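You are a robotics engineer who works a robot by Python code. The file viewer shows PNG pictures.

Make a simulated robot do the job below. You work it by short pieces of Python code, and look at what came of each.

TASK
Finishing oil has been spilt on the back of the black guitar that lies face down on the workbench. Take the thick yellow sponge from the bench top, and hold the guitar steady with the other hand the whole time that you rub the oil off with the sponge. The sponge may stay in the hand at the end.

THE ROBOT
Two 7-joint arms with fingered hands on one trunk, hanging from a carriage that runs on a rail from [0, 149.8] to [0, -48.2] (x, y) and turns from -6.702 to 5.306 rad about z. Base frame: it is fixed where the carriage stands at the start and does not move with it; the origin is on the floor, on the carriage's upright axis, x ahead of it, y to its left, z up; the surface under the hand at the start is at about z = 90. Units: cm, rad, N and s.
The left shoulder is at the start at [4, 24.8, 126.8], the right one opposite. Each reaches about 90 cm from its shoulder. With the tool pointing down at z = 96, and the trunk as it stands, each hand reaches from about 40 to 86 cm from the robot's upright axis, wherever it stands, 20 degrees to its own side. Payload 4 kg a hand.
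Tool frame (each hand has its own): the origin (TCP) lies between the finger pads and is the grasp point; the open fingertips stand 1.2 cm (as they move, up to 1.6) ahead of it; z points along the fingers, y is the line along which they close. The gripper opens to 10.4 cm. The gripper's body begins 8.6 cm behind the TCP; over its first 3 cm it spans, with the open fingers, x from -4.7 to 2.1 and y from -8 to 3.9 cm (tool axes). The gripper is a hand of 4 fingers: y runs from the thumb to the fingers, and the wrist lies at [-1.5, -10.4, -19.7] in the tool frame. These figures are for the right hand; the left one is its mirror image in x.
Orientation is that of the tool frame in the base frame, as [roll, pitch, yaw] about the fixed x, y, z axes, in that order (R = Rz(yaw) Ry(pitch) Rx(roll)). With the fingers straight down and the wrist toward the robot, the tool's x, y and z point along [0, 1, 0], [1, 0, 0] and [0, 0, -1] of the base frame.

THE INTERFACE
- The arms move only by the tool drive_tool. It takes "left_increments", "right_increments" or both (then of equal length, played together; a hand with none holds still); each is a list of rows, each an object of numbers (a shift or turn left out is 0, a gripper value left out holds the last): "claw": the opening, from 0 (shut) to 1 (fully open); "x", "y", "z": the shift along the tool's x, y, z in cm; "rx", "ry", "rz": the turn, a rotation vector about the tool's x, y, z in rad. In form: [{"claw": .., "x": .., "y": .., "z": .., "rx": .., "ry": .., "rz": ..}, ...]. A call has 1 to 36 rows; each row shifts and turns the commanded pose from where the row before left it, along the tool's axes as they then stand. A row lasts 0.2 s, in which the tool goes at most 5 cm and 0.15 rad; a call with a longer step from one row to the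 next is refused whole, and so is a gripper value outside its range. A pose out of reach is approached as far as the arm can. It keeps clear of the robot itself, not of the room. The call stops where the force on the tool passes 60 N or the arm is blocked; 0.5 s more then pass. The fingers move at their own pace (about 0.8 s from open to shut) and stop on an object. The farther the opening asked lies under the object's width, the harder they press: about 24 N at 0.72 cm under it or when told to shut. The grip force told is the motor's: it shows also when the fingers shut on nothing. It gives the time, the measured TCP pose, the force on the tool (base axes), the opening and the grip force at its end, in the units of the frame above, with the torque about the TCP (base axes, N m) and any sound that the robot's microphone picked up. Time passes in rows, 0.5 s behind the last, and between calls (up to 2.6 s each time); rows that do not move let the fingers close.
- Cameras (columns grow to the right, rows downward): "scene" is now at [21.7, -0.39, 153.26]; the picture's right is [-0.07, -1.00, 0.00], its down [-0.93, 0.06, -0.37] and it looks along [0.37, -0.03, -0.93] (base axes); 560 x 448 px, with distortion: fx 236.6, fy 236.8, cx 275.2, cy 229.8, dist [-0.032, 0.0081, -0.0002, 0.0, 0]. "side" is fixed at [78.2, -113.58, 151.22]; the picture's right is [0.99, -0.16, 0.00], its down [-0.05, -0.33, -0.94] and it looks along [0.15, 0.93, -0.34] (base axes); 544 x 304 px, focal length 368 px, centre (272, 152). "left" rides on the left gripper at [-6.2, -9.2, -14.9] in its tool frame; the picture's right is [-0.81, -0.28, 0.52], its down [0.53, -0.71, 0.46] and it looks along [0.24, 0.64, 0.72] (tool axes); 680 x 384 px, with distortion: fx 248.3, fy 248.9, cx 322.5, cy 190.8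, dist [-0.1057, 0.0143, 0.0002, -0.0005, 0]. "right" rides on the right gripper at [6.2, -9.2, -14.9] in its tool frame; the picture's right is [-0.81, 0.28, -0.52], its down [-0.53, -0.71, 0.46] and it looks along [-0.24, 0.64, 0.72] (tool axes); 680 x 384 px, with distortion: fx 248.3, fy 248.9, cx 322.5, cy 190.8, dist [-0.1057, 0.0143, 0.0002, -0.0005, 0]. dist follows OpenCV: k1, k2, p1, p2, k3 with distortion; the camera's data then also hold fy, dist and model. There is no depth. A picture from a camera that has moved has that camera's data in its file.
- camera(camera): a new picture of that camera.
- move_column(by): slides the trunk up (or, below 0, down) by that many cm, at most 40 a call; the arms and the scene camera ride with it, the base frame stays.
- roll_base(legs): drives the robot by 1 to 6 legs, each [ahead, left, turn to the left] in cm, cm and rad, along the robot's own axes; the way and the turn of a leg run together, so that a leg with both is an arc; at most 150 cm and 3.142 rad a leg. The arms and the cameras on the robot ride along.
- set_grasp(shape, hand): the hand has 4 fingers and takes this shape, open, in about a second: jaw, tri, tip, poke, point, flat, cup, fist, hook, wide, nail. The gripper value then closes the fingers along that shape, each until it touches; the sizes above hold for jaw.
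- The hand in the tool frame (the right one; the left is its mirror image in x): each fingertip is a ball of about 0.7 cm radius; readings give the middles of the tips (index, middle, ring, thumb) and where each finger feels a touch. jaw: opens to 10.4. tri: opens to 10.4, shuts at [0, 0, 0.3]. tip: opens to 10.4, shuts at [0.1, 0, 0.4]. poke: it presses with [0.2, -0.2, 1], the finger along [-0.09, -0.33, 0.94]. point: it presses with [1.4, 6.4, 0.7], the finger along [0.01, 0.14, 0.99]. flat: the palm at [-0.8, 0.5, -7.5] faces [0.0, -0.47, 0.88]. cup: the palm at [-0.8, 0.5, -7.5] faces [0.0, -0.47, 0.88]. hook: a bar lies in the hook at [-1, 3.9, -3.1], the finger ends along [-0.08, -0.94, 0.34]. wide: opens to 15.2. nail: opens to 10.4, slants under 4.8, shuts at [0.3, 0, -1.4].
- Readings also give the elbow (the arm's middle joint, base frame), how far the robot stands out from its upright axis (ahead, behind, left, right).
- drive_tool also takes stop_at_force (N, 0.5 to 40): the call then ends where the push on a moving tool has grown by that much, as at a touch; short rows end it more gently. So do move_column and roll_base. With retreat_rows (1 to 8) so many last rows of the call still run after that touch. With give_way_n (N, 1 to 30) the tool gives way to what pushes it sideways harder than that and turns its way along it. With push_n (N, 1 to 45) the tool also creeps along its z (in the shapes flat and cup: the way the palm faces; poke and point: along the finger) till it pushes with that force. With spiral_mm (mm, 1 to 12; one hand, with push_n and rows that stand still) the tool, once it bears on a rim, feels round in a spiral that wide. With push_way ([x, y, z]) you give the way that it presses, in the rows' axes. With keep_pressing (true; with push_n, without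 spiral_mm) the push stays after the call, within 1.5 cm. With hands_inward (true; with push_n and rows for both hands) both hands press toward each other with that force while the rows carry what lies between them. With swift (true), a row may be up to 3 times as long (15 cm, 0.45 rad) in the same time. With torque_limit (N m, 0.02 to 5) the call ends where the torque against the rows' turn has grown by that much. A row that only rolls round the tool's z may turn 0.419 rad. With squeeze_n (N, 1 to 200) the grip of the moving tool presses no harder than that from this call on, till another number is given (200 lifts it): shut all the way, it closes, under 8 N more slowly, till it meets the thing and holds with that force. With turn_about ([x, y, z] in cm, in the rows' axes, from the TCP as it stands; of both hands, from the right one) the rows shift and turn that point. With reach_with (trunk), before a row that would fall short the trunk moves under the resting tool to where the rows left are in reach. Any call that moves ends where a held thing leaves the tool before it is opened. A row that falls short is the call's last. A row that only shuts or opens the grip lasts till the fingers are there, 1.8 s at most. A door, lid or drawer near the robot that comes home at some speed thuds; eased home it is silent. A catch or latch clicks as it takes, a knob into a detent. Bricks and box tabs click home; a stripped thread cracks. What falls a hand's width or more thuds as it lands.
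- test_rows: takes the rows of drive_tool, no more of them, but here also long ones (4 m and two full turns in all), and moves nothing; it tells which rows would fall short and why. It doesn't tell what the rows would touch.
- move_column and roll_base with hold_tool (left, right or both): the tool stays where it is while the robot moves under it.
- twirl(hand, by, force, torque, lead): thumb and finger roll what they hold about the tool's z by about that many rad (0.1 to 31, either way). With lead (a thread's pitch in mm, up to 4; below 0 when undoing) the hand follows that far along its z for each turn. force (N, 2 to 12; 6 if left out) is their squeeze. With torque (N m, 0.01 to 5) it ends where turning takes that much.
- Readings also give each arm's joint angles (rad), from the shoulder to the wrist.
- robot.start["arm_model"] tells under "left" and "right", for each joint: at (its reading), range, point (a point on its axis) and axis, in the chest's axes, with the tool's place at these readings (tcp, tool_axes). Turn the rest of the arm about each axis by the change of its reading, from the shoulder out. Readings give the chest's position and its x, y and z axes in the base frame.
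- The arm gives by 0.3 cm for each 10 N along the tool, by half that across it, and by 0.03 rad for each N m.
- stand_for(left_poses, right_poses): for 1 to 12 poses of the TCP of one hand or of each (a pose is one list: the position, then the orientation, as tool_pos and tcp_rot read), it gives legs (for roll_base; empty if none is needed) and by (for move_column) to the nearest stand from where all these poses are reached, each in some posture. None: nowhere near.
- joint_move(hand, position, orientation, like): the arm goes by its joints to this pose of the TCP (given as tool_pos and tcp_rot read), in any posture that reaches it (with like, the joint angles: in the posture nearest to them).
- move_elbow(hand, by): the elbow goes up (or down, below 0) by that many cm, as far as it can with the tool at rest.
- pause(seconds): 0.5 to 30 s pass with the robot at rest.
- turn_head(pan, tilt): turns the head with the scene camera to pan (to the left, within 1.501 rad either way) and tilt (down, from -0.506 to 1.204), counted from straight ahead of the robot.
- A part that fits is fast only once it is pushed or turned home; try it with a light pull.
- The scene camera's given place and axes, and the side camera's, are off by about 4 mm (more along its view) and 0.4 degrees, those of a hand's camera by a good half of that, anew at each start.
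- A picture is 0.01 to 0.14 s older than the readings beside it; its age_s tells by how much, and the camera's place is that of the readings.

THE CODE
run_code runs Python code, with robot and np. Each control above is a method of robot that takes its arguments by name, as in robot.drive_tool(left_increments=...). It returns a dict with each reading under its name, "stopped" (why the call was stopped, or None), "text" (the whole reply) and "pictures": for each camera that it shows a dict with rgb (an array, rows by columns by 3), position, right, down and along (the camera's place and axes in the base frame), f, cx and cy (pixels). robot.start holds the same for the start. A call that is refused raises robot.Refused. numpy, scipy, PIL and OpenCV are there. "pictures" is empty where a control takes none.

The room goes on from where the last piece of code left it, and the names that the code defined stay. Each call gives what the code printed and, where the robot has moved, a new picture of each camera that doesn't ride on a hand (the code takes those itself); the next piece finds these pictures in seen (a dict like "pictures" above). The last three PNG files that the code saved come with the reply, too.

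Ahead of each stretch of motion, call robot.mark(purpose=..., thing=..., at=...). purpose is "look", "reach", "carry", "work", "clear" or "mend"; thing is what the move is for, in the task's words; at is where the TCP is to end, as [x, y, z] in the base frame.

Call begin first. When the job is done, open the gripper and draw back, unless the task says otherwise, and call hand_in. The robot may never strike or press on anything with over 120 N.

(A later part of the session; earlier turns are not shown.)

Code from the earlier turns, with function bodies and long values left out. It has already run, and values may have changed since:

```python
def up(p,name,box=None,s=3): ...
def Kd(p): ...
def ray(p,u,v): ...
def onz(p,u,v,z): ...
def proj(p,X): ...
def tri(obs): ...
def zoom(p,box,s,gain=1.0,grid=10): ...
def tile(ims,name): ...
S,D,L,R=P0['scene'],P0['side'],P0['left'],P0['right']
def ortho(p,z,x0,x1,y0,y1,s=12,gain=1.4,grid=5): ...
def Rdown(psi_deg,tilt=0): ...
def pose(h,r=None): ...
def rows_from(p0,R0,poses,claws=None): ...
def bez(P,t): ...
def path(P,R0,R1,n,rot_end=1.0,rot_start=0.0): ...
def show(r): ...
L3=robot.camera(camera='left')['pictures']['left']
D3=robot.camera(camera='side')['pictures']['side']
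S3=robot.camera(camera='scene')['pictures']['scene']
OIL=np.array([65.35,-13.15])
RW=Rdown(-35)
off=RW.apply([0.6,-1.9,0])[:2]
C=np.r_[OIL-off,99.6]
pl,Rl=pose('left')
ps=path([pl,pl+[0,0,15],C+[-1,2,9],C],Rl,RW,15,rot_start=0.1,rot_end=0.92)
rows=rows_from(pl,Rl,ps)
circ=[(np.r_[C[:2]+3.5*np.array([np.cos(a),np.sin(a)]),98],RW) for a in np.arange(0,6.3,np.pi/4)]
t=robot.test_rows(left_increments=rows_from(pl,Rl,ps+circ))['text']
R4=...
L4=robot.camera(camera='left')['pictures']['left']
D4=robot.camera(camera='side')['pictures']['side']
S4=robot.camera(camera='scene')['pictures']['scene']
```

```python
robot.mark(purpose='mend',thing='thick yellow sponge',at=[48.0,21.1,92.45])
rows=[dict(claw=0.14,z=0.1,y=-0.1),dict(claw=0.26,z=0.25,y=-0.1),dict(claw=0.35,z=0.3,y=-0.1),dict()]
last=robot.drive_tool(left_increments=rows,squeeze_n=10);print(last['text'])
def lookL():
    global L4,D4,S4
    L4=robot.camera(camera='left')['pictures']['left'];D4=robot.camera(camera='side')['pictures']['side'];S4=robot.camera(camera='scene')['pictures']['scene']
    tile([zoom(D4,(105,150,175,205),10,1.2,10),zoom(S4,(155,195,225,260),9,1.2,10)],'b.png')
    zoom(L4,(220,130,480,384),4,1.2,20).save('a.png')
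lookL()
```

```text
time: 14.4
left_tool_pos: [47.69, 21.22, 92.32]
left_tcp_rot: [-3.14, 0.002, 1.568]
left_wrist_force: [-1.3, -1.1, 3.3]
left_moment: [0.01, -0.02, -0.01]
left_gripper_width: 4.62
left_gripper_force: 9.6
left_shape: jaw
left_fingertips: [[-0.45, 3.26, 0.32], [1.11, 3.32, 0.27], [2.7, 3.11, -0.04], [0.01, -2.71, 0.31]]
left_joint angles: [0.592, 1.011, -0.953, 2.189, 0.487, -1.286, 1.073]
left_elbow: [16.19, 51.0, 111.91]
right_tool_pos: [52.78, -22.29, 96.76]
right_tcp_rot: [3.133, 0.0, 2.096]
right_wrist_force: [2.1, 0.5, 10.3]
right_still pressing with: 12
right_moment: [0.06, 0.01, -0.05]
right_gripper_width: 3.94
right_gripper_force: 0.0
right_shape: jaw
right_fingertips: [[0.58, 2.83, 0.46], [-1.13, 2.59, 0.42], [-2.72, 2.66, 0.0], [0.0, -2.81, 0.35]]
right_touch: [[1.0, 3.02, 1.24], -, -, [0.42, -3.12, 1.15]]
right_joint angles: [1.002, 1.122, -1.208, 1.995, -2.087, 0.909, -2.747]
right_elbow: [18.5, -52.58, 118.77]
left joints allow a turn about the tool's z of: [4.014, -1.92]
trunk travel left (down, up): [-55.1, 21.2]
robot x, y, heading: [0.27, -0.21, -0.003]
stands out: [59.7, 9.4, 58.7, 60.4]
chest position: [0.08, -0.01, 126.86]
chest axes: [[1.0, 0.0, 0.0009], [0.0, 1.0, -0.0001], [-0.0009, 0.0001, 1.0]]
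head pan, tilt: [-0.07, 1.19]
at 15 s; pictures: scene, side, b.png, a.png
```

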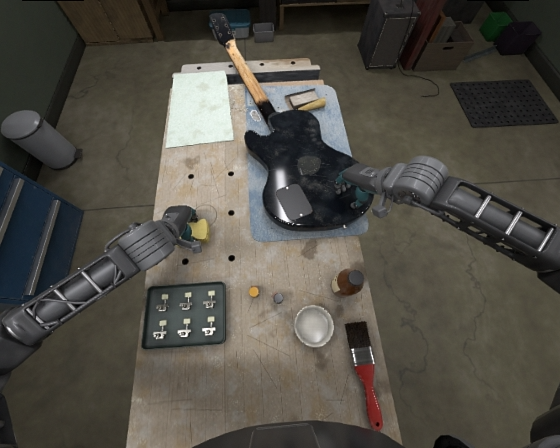

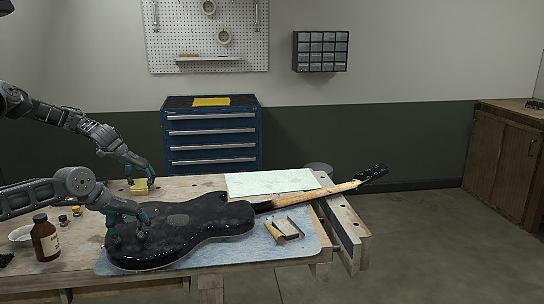

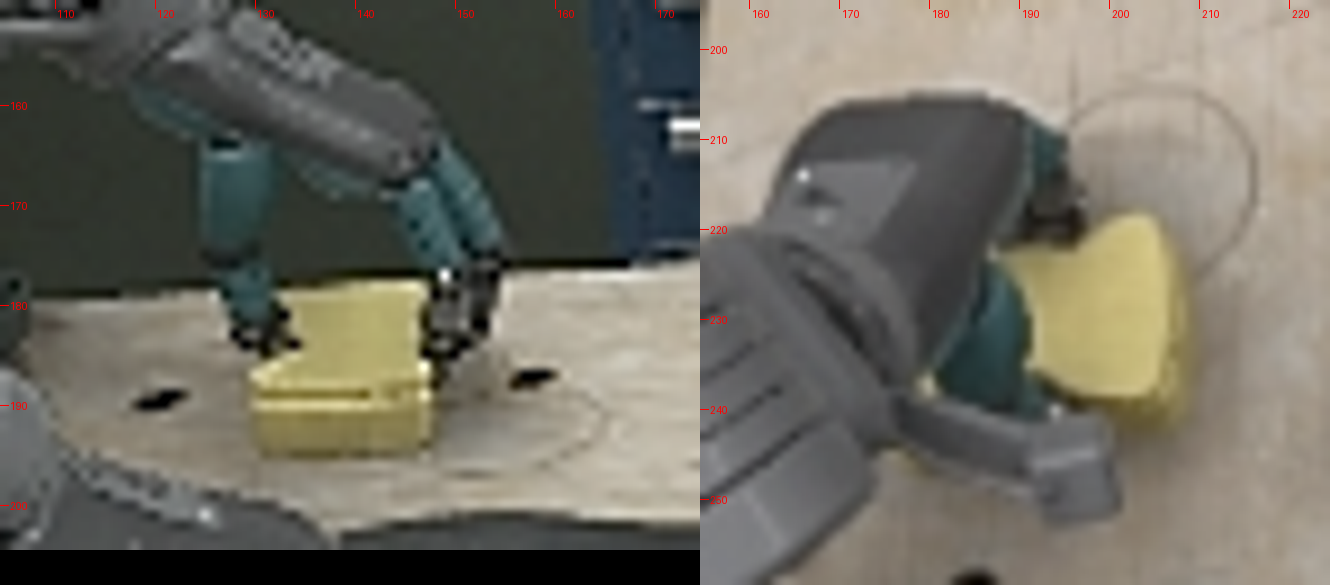

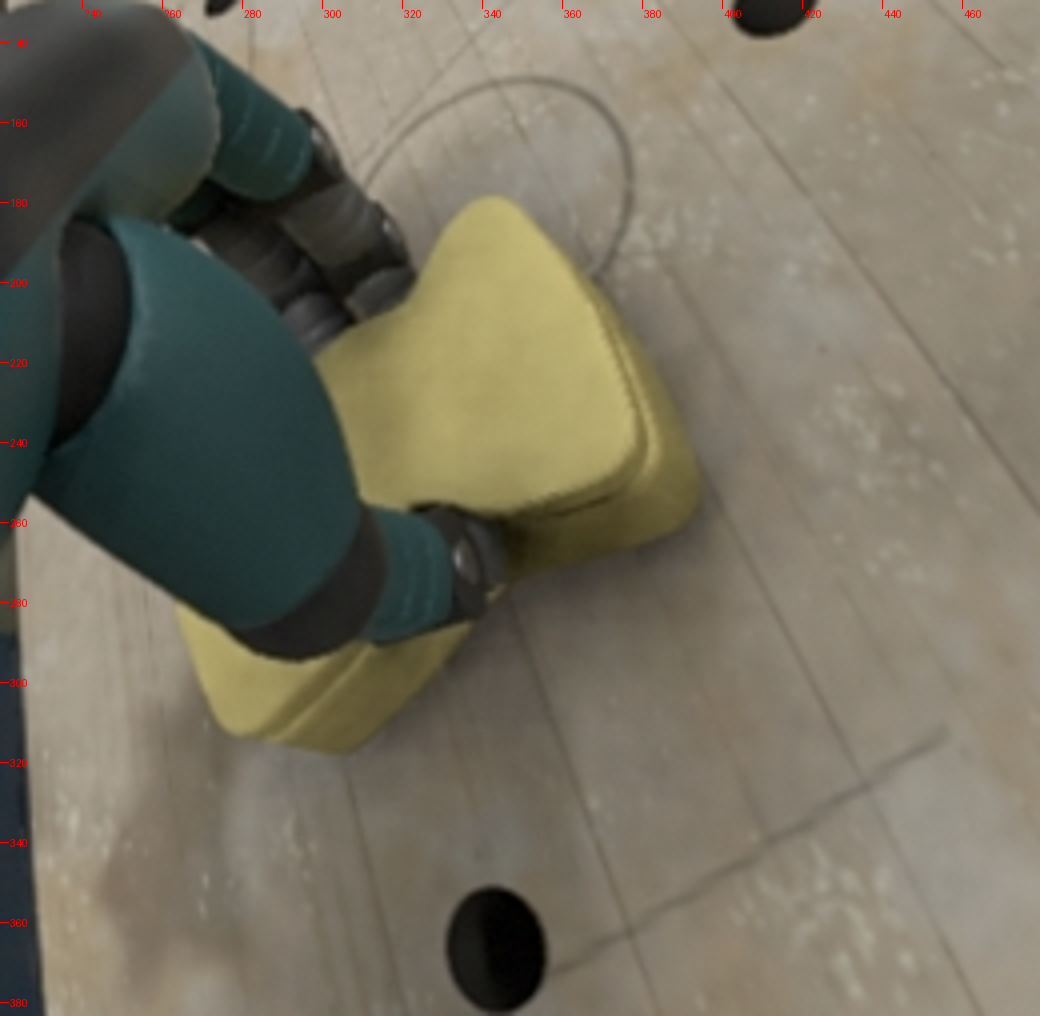

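```python
off=RW.apply([0.6,0.3,0])[:2]
C=np.r_[OIL-off,99.3];print(C)
pl,Rl=pose('left')
ps=path([pl,pl+[0,0,15],C+[-1,2,9],C],Rl,RW,15,rot_start=0.1,rot_end=0.92)
rows=rows_from(pl,Rl,ps)
circ=[(np.r_[C[:2]+3.5*np.array([np.cos(a),np.sin(a)]),97.5],RW) for a in np.arange(0,6.3,np.pi/4)]
t=robot.test_rows(left_increments=rows_from(pl,Rl,ps+circ))['text'];print(t)
if t.startswith('every row'):
    robot.mark(purpose='carry',thing='thick yellow sponge',at=C.round(1).tolist())
    last=robot.drive_tool(left_increments=rows);print(last['text'])
    L5=robot.camera(camera='left')['pictures']['left'];R5=robot.camera(camera='right')['pictures']['right']
    zoom(L5,(0,0,680,384),2,1.3,50).save('a.png');zoom(R5,(200,0,480,240),4,1.3,20).save('b.png')
```

```text
[ 64.76010852 -13.4694183   99.3       ]
every row is in reach
left fingertips at the last pose, as now bent (base frame): [[70.4, -15.7, 96.9], [71.5, -14.4, 96.9], [72.4, -12.9, 97.3], [66.6, -12.4, 97.0]]
time: 18.2
left_tool_pos: [64.97, -13.62, 99.05]
left_tcp_rot: [3.142, -0.001, 0.962]
left_wrist_force: [-0.9, -0.5, 0.8]
left_moment: [0.04, -0.02, -0.01]
left_gripper_width: 3.62
left_gripper_force: 2.3
left_shape: jaw
left_fingertips: [[-0.67, 2.91, 0.4], [1.06, 2.88, 0.42], [2.81, 2.6, 0.15], [-0.1, -2.42, 0.4]]
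left_joint angles: [1.204, -0.044, -1.19, 1.004, 0.822, -1.079, 0.382]
left_elbow: [34.65, 20.38, 116.43]
right_tool_pos: [52.82, -22.3, 96.72]
right_tcp_rot: [3.134, 0.0, 2.097]
right_wrist_force: [-1.3, -0.5, 12.1]
right_still pressing with: 12
right_moment: [0.09, 0.01, 0.03]
right_gripper_width: 3.7
right_gripper_force: 0.1
right_shape: jaw
right_fingertips: [[0.57, 2.5, 0.35], [-1.06, 2.63, 0.32], [-2.72, 2.66, 0.0], [-0.11, -2.68, 0.24]]
right_touch: [[0.91, 2.59, 1.16], -, -, [0.33, -2.99, 1.22]]
right_joint angles: [1.002, 1.124, -1.208, 1.997, -2.086, 0.911, -2.749]
right_elbow: [18.5, -52.58, 118.77]
left joints allow a turn about the tool's z of: [0.698, -1.047]
trunk travel left (down, up): [-55.1, 21.2]
robot x, y, heading: [0.27, -0.21, -0.003]
stands out: [71.8, 9.4, 31.1, 60.4]
chest position: [0.06, -0.03, 126.85]
chest axes: [[1.0, 0.0, 0.0006], [0.0, 1.0, -0.0003], [-0.0006, 0.0003, 1.0]]
head pan, tilt: [-0.07, 1.19]
at 18 s; pictures: scene, side, a.png, b.png
```

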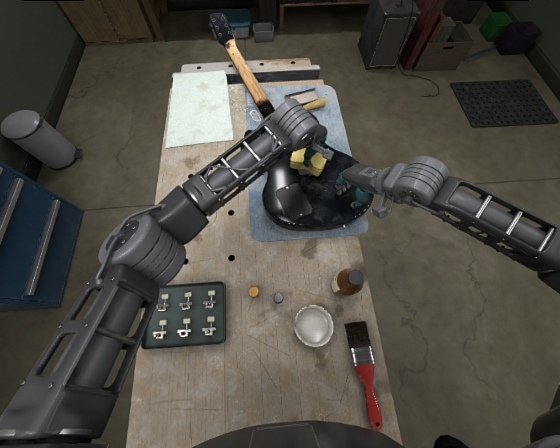

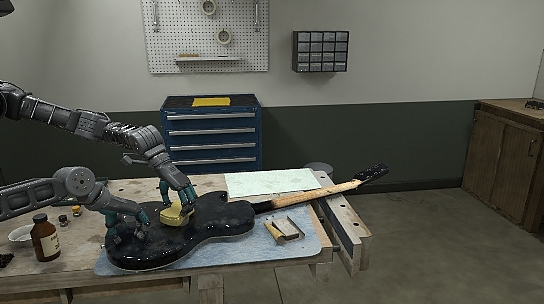

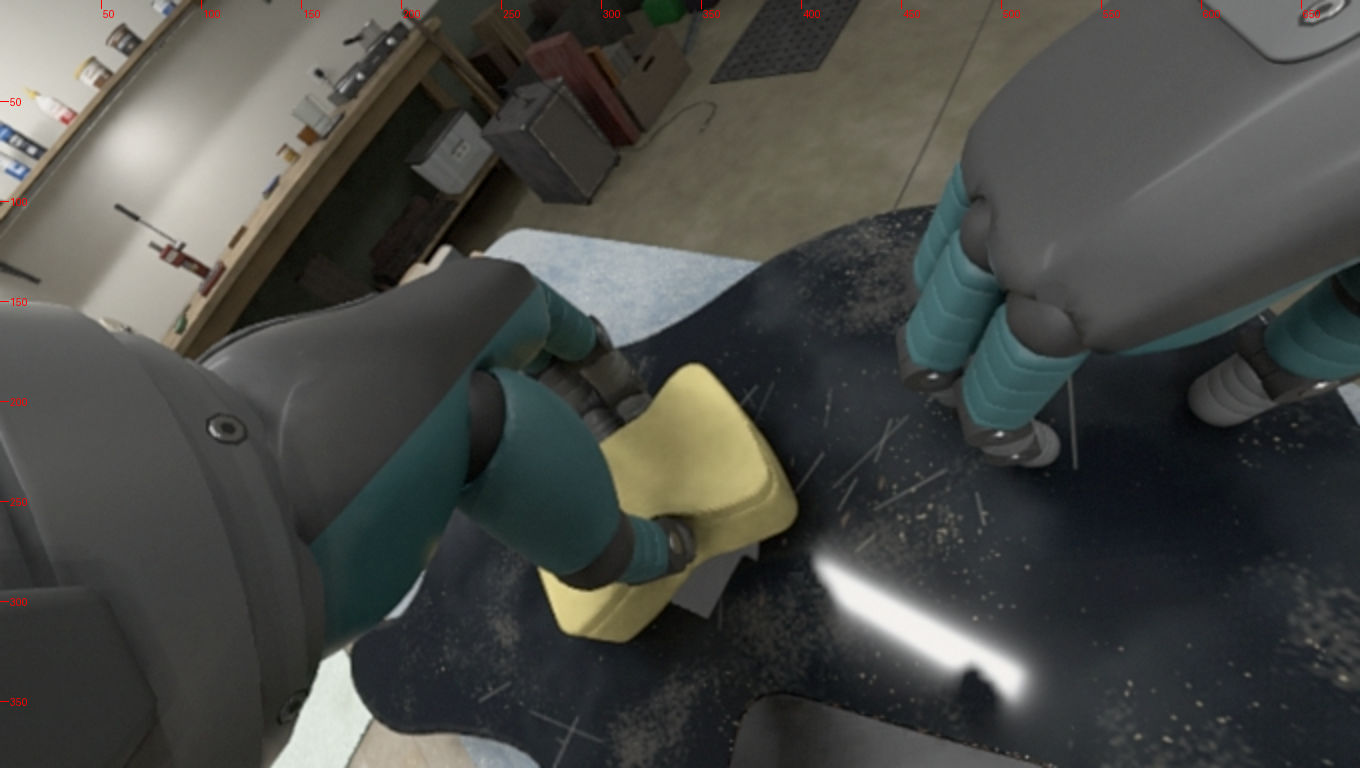

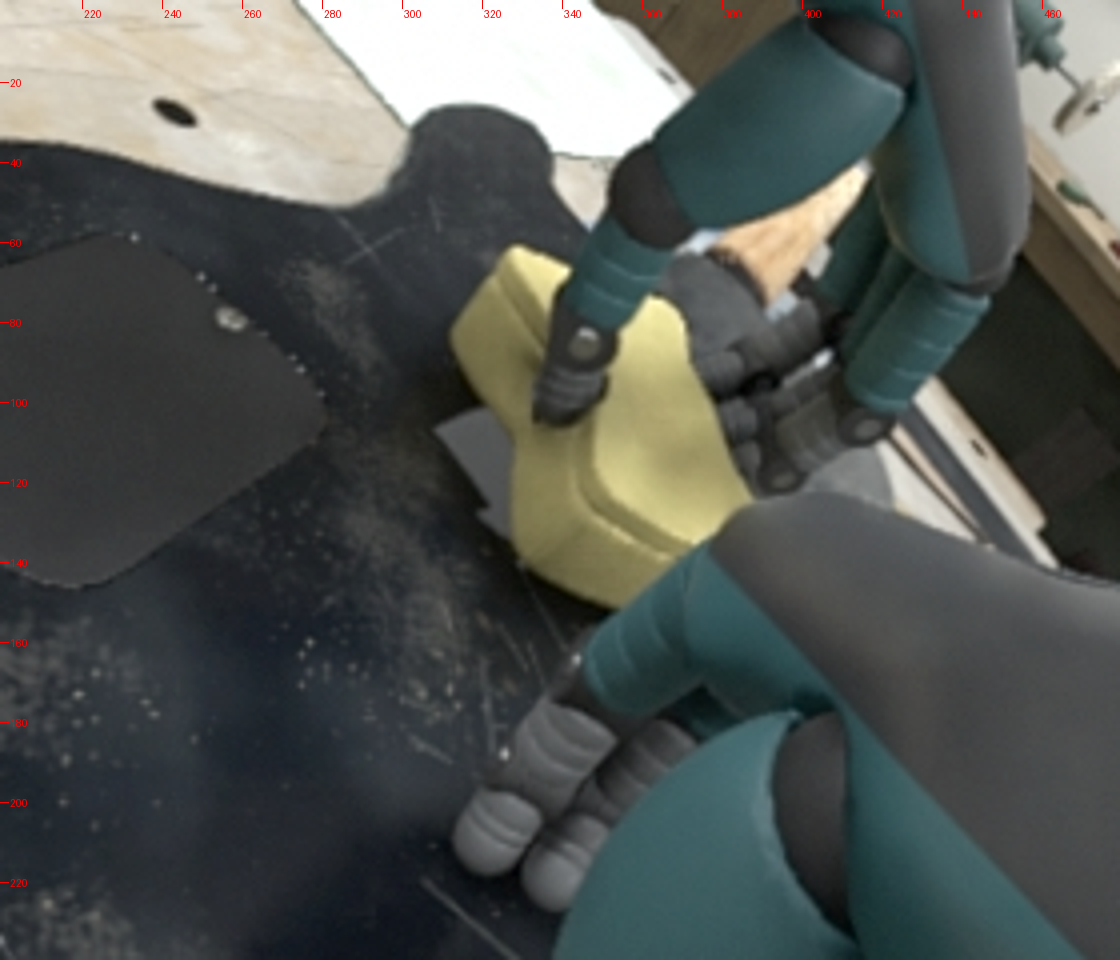

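```python
tile([ortho(S,95.5,54,78,-25,-1,20,1.8,2),ortho(S4,95.5,54,78,-25,-1,20,1.8,2),ortho(R4,95.7,54,78,-25,-1,20,1.5,2)],'a.png')
D5=robot.camera(camera='side')['pictures']['side']
zoom(D5,(95,150,215,260),9,1.4,10).save('b.png')
```

```text
at 18 s; pictures: a.png, b.png
```

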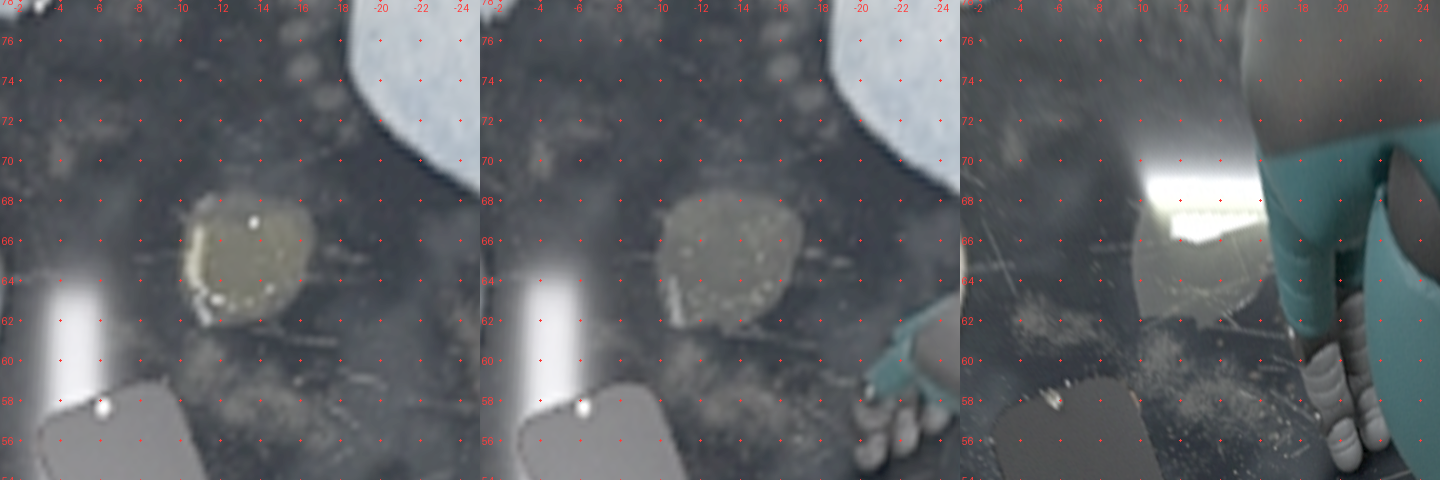

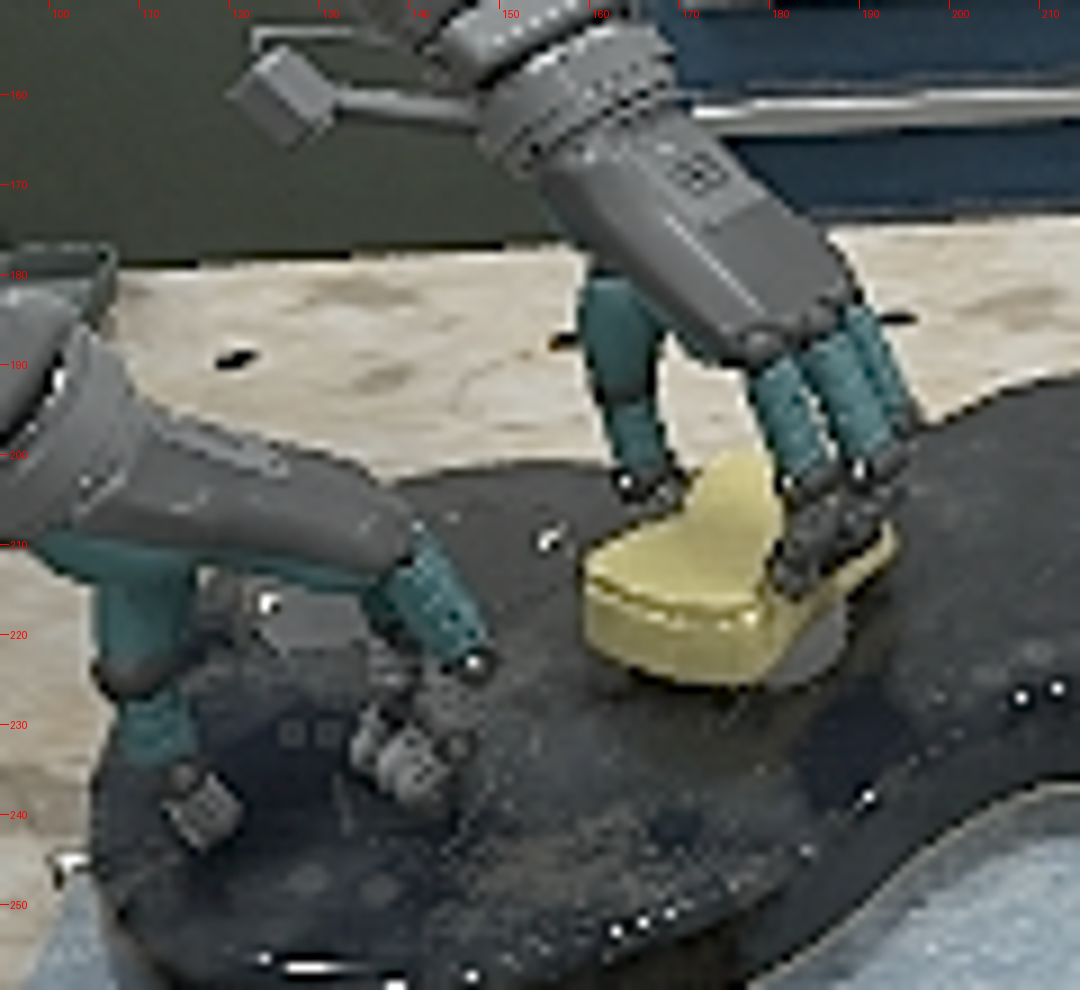

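```python
robot.mark(purpose='work',thing='oil on the guitar (rub with the sponge)',at=[64.8,-13.5,97.6])
rows=[dict(claw=0.28,z=0.4),dict(z=0.4)]+[dict()]*5
last=robot.drive_tool(left_increments=rows,push_n=5);print(last['text'])
def look2():
    global Lc,Rc,Dc,Sc
    Lc,Rc,Dc,Sc=[robot.camera(camera=c)['pictures'][c] for c in ('left','right','side','scene')]
    tile([zoom(Lc,(220,130,480,384),3,1.3,20),zoom(Rc,(250,20,450,220),4,1.3,20)],'a.png')
    tile([zoom(Dc,(125,170,225,250),8,1.4,10),zoom(Sc,(270,120,360,210),8,1.4,10)],'b.png')
look2()
```

```text
time: 20.2
left_tool_pos: [65.12, -13.59, 97.93]
left_tcp_rot: [3.138, 0.001, 0.961]
left_wrist_force: [0.7, 0.6, 4.8]
left_mean force: [0.01, -0.06, 4.08]
left_moment: [0.02, -0.02, -0.01]
left_gripper_width: 3.28
left_gripper_force: 10.2
left_shape: jaw
left_fingertips: [[-0.61, 2.56, 0.39], [1.05, 2.69, 0.4], [2.69, 2.48, 0.12], [-0.11, -1.84, 0.2]]
left_joint angles: [1.187, -0.044, -1.194, 0.998, 0.81, -1.058, 0.38]
left_elbow: [34.47, 20.67, 115.48]
right_tool_pos: [52.82, -22.35, 96.71]
right_tcp_rot: [3.137, 0.001, 2.099]
right_wrist_force: [-1.7, -0.5, 11.8]
right_mean force: [-1.19, -0.82, 12.5]
right_still pressing with: 12
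right_moment: [0.1, -0.01, -0.01]
right_gripper_width: 3.51
right_gripper_force: 0.0
right_shape: jaw
right_fingertips: [[0.61, 2.49, 0.37], [-1.06, 2.63, 0.32], [-2.72, 2.66, 0.0], [0.01, -2.5, 0.3]]
right_touch: [[0.94, 2.66, 1.19], -, -, [0.33, -2.86, 1.18]]
right_joint angles: [1.0, 1.124, -1.208, 1.997, -2.086, 0.911, -2.749]
right_elbow: [18.46, -52.9, 119.01]
left joints allow a turn about the tool's z of: [0.698, -1.047]
trunk travel left (down, up): [-55.1, 21.2]
robot x, y, heading: [0.27, -0.21, -0.003]
stands out: [71.7, 9.4, 31.1, 60.5]
chest position: [0.08, -0.03, 126.85]
chest axes: [[1.0, 0.0, 0.0008], [0.0, 1.0, -0.0004], [-0.0008, 0.0004, 1.0]]
head pan, tilt: [-0.07, 1.19]
at 20 s; pictures: scene, side, a.png, b.png
```

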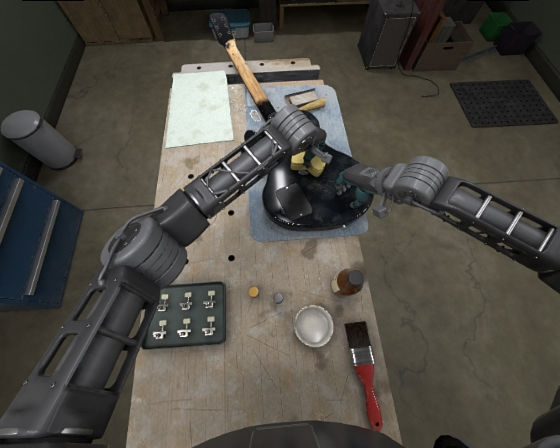

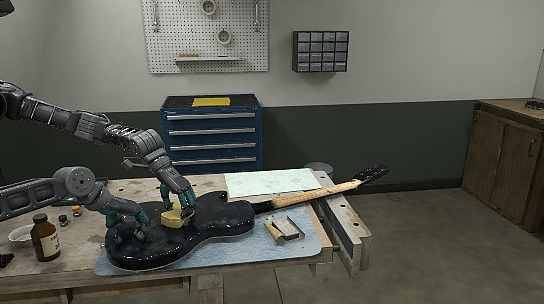

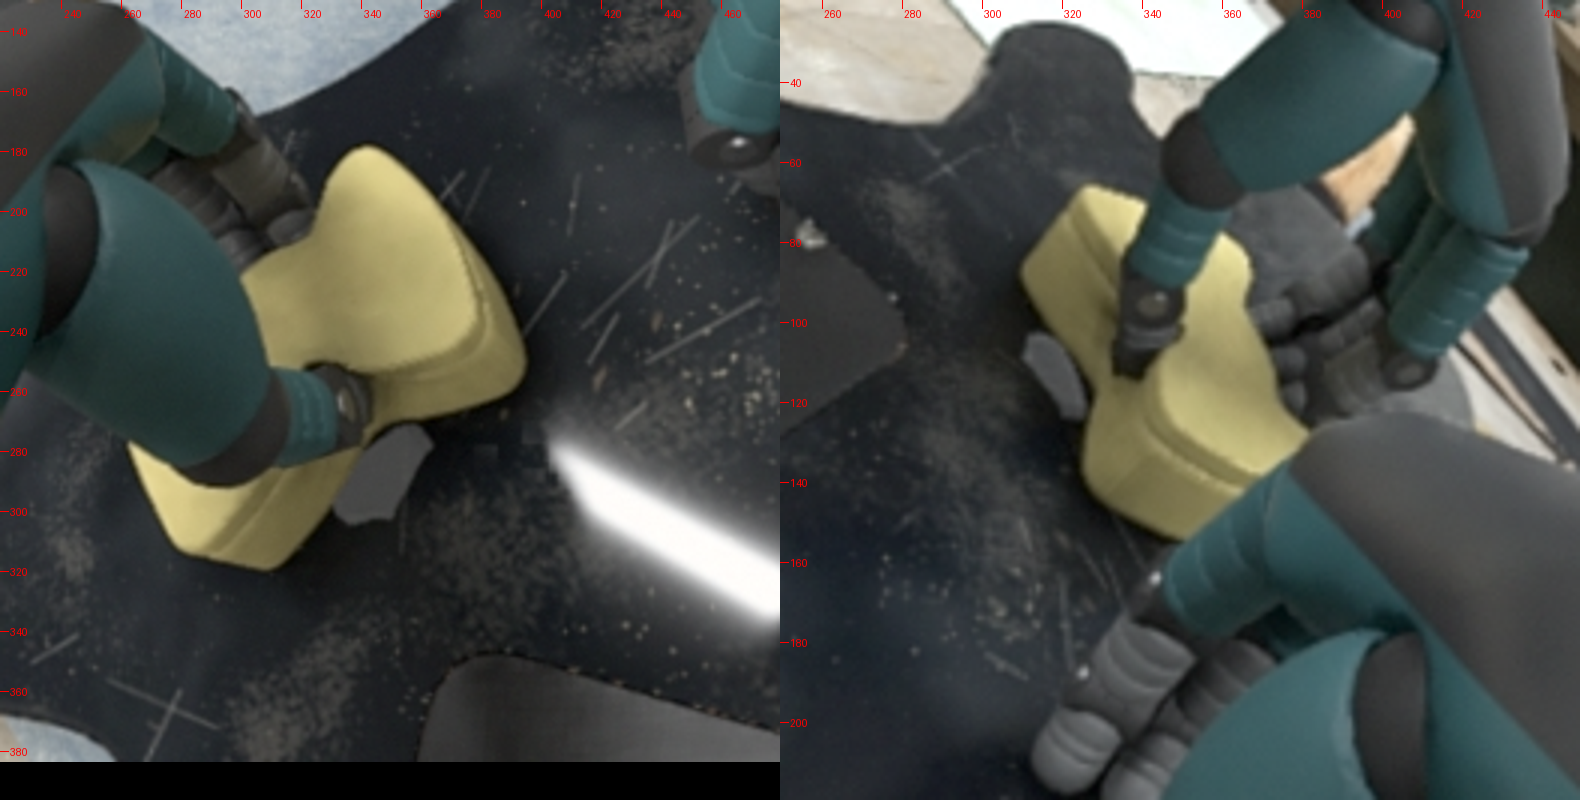

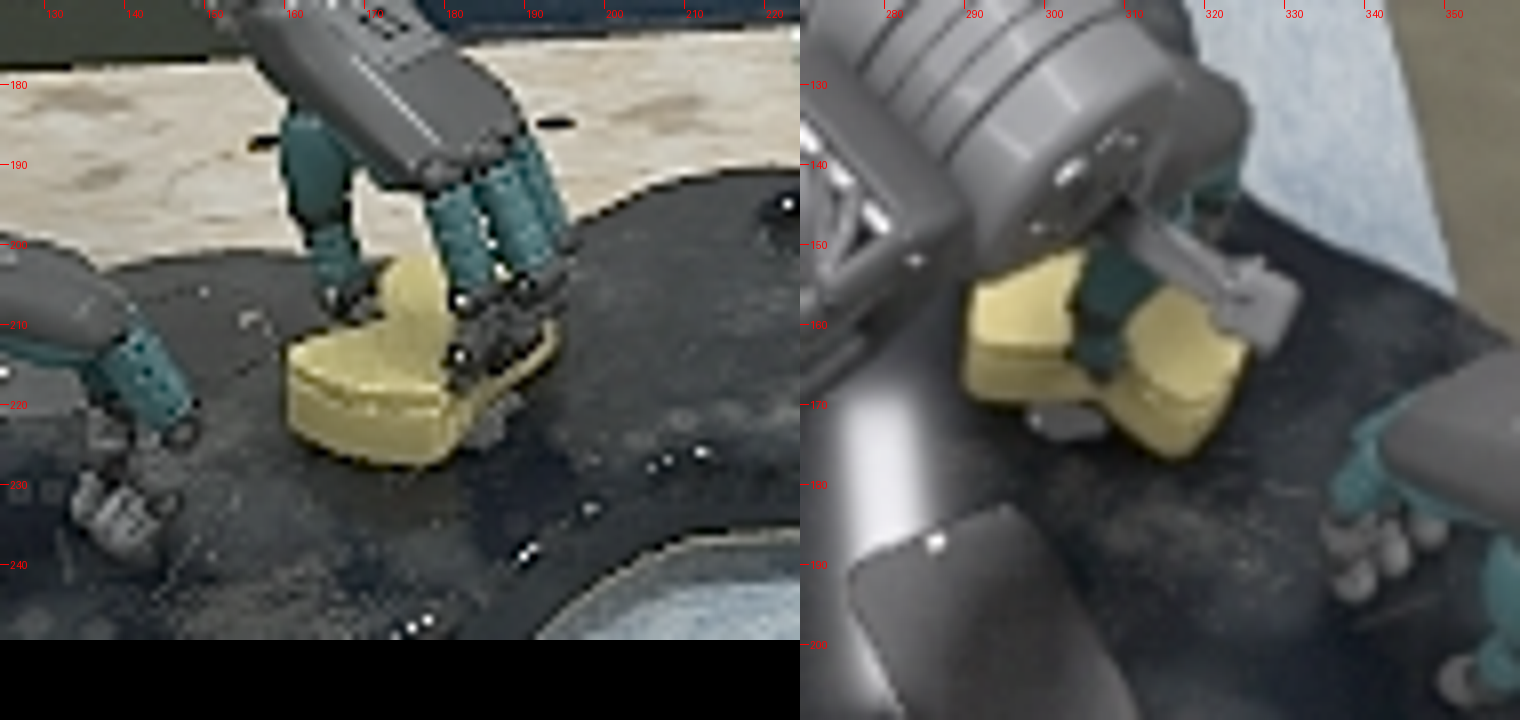

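```python
def loops(n,turns,ay,ax,end=(0,0)):
    pts=[np.zeros(2)]
    for k in range(1,n+1):
        th=2*np.pi*turns*k/n
        amp=min(1,k/2.5,(n-k)/3.0)
        pts.append(amp*np.array([ax*np.cos(th),-ay*np.sin(th)]))
    d=np.diff(np.array(pts),axis=0)
    return [dict(x=float(a),y=float(b)) for a,b in d]
rows=loops(36,3,4.0,2.2)
print(max(np.hypot(r['x'],r['y']) for r in rows))
t=robot.test_rows(left_increments=rows)['text'];print(t)
if t.startswith('every row'):
    robot.mark(purpose='work',thing='oil on the guitar (rub with the sponge)',at=[65.1,-13.6,97.8])
    last=robot.drive_tool(left_increments=rows,push_n=6);print(last['text'])
    look2()
```

```text
2.0216018627233825
every row is in reach
left fingertips at the last pose, as now bent (base frame): [[66.7, -15.5, 97.3], [67.7, -14.1, 97.3], [68.5, -12.7, 97.6], [63.4, -12.6, 97.5]]
time: 27.9
left_tool_pos: [65.17, -13.65, 97.62]
left_tcp_rot: [3.13, -0.004, 0.961]
left_wrist_force: [3.2, -0.1, 5.0]
left_moment: [-0.02, -0.1, 0.01]
left_gripper_width: 3.26
left_gripper_force: 10.2
left_shape: jaw
left_fingertips: [[-0.47, 2.56, 0.4], [1.05, 2.69, 0.4], [2.78, 2.65, 0.01], [-0.2, -1.67, 0.21]]
left_joint angles: [1.127, -0.072, -1.094, 0.99, 0.716, -1.082, 0.335]
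left_elbow: [33.6, 20.01, 114.02]
right_tool_pos: [52.91, -22.38, 96.71]
right_tcp_rot: [3.137, 0.002, 2.098]
right_wrist_force: [0.6, 0.1, 10.4]
right_still pressing with: 12
right_moment: [-0.03, 0.17, -0.04]
right_gripper_width: 3.83
right_gripper_force: 0.0
right_shape: jaw
right_fingertips: [[0.61, 2.49, 0.37], [-1.06, 2.63, 0.32], [-2.72, 2.66, 0.0], [0.02, -2.68, 0.28]]
right_touch: [[1.06, 2.58, 1.2], -, -, [0.41, -3.05, 1.21]]
right_joint angles: [1.002, 1.122, -1.208, 1.995, -2.086, 0.913, -2.749]
right_elbow: [18.68, -52.58, 118.39]
left joints allow a turn about the tool's z of: [0.698, -1.047]
trunk travel left (down, up): [-55.1, 21.2]
robot x, y, heading: [0.27, -0.21, -0.003]
stands out: [72.1, 9.4, 31.1, 60.4]
chest position: [0.13, -0.03, 126.85]
chest axes: [[1.0, 0.0001, 0.0015], [-0.0001, 1.0, -0.0004], [-0.0015, 0.0004, 1.0]]
head pan, tilt: [-0.07, 1.19]
at 28 s; pictures: scene, side, a.png, b.png
```

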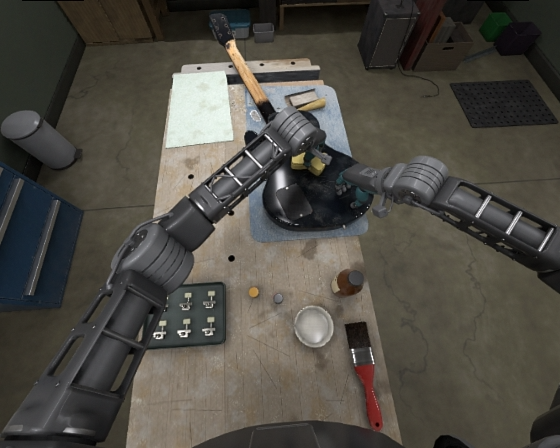

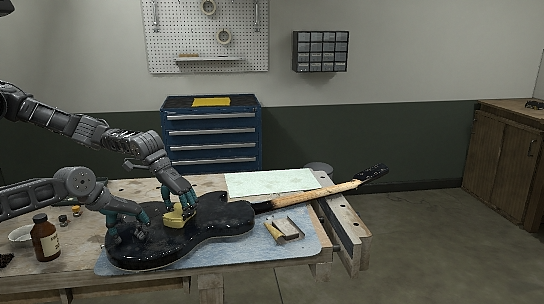

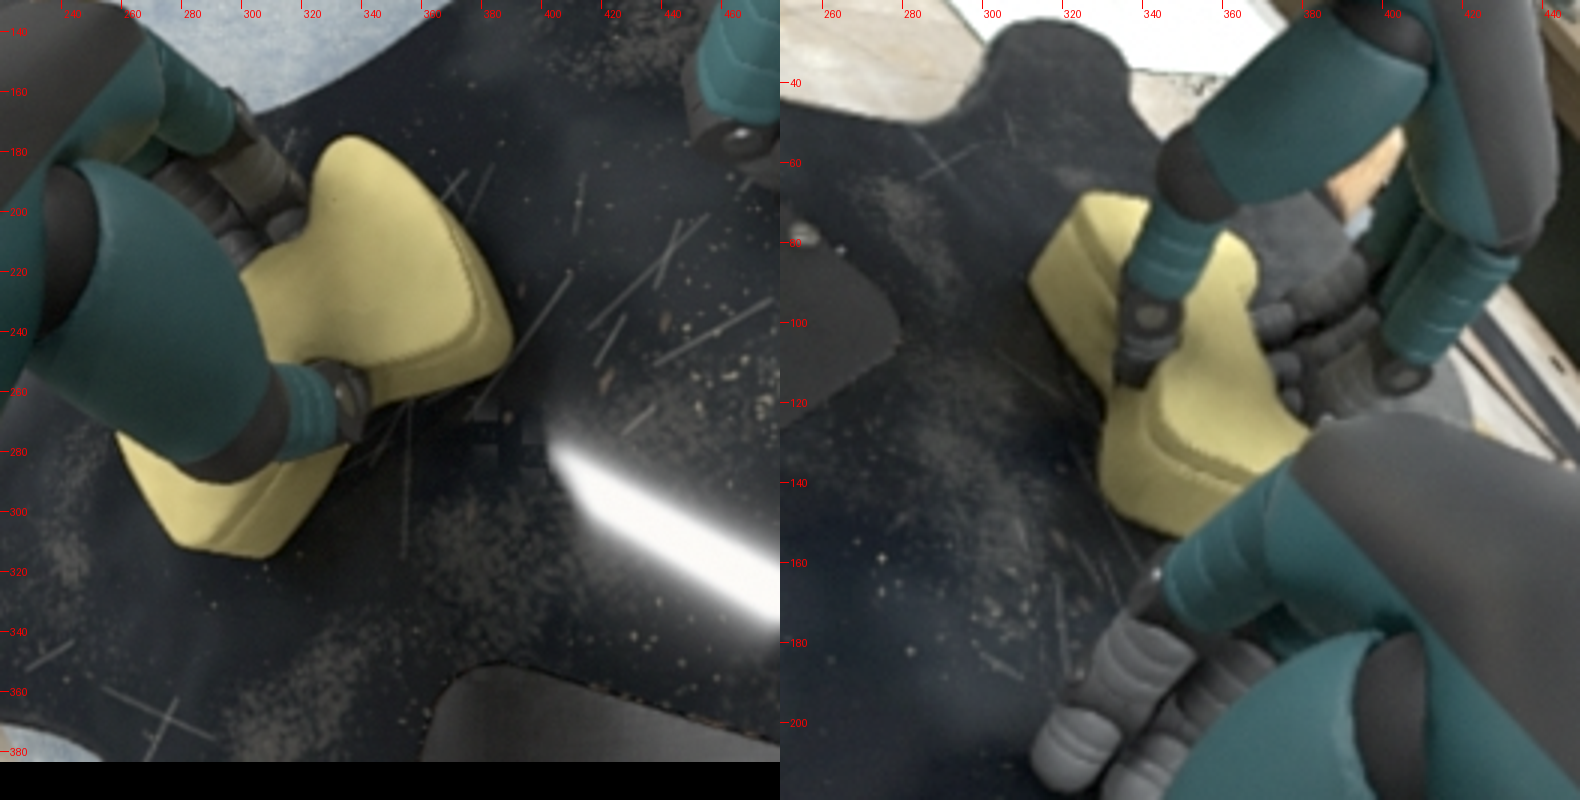

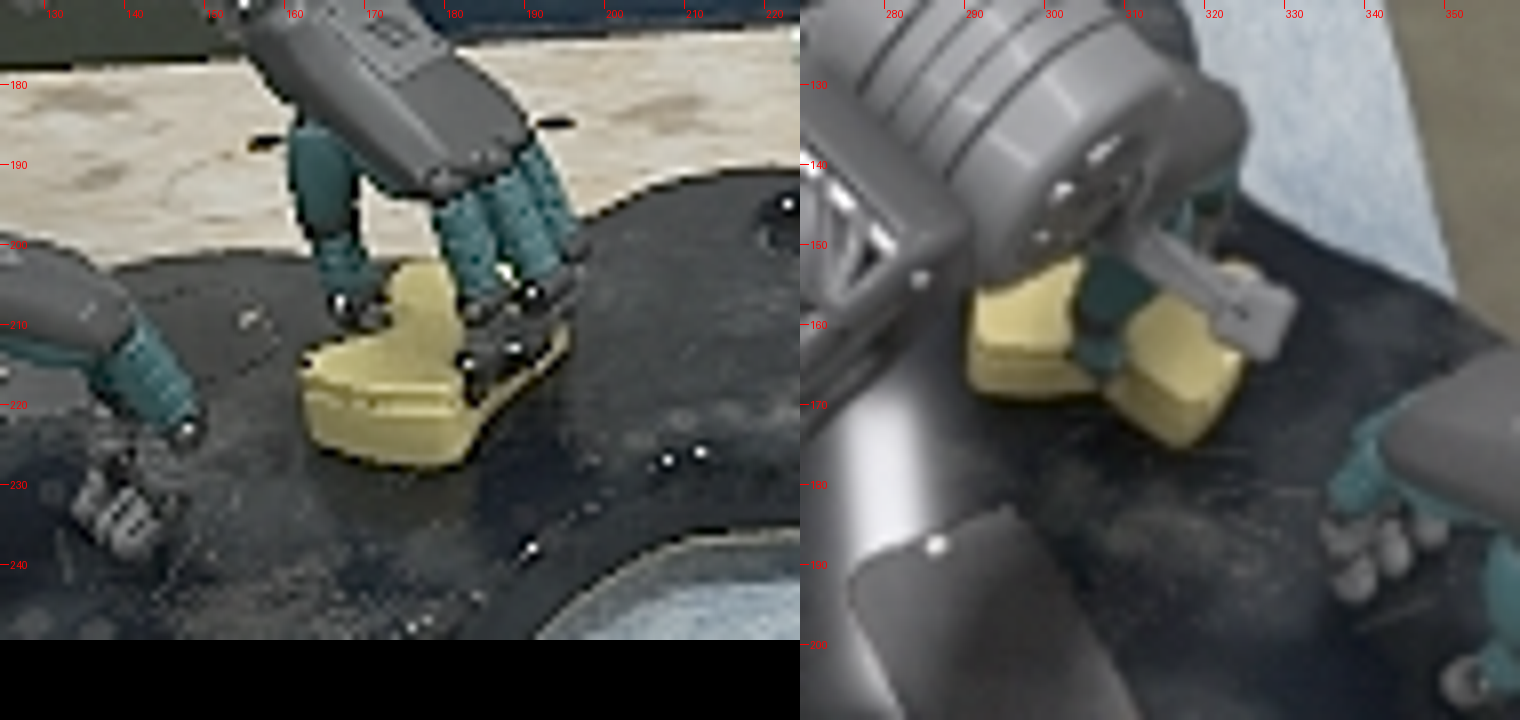

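```python
pl,Rl=pose('left')
E=np.array([56.0,8.0,113.0])
ps=path([pl,pl+[0,0,11],E],Rl,Rdown(-15),10,rot_start=0.15)
rows=rows_from(pl,Rl,ps)
t=robot.test_rows(left_increments=rows)['text'];print(t,max(np.linalg.norm([r['x'],r['y'],r['z']]) for r in rows))
if t.startswith('every row'):
    robot.mark(purpose='clear',thing='thick yellow sponge',at=E.tolist())
    last=robot.drive_tool(left_increments=rows);show(last);print(last.get('right_still pressing with'))
    Lc,Rc,Dc,Sc=[robot.camera(camera=c)['pictures'][c] for c in ('left','right','side','scene')]
    tile([ortho(Sc,95.5,52,80,-27,1,19,1.8,4),ortho(Lc,95.8,52,80,-27,1,19,1.8,4),ortho(Rc,95.7,52,80,-27,1,19,1.5,4)],'a.png')
    zoom(Lc,(340,0,680,300),4,1.6,20).save('b.png')
    tile([zoom(Rc,(250,40,420,200),5,1.3,20),zoom(Dc,(135,185,225,255),9,1.4,10)],'c.png')
```

```text
every row is in reach
left fingertips at the last pose, as now bent (base frame): [[58.3, 6.9, 112.4], [58.7, 8.5, 112.4], [59.2, 10.1, 112.8], [54.3, 8.3, 112.7]] 3.9728349930188993
time 30.4
stopped None
left_tool_pos [55.99, 8.08, 112.92]
left_tcp_rot [-3.127, 0.005, 1.308]
left_wrist_force [-0.1, 0.9, -0.3]
left_moment [0.01, 0.04, -0.02]
left_gripper_width 3.08
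left_gripper_force 6.3
right_tool_pos [52.87, -22.38, 96.75]
right_tcp_rot [3.135, -0.002, 2.095]
right_wrist_force [-0.5, -0.3, 12.4]
right_moment [0.02, 0.13, -0.01]
right_gripper_width 3.57
right_gripper_force 0.1
12
at 30 s; pictures: scene, side, a.png, b.png, c.png
```

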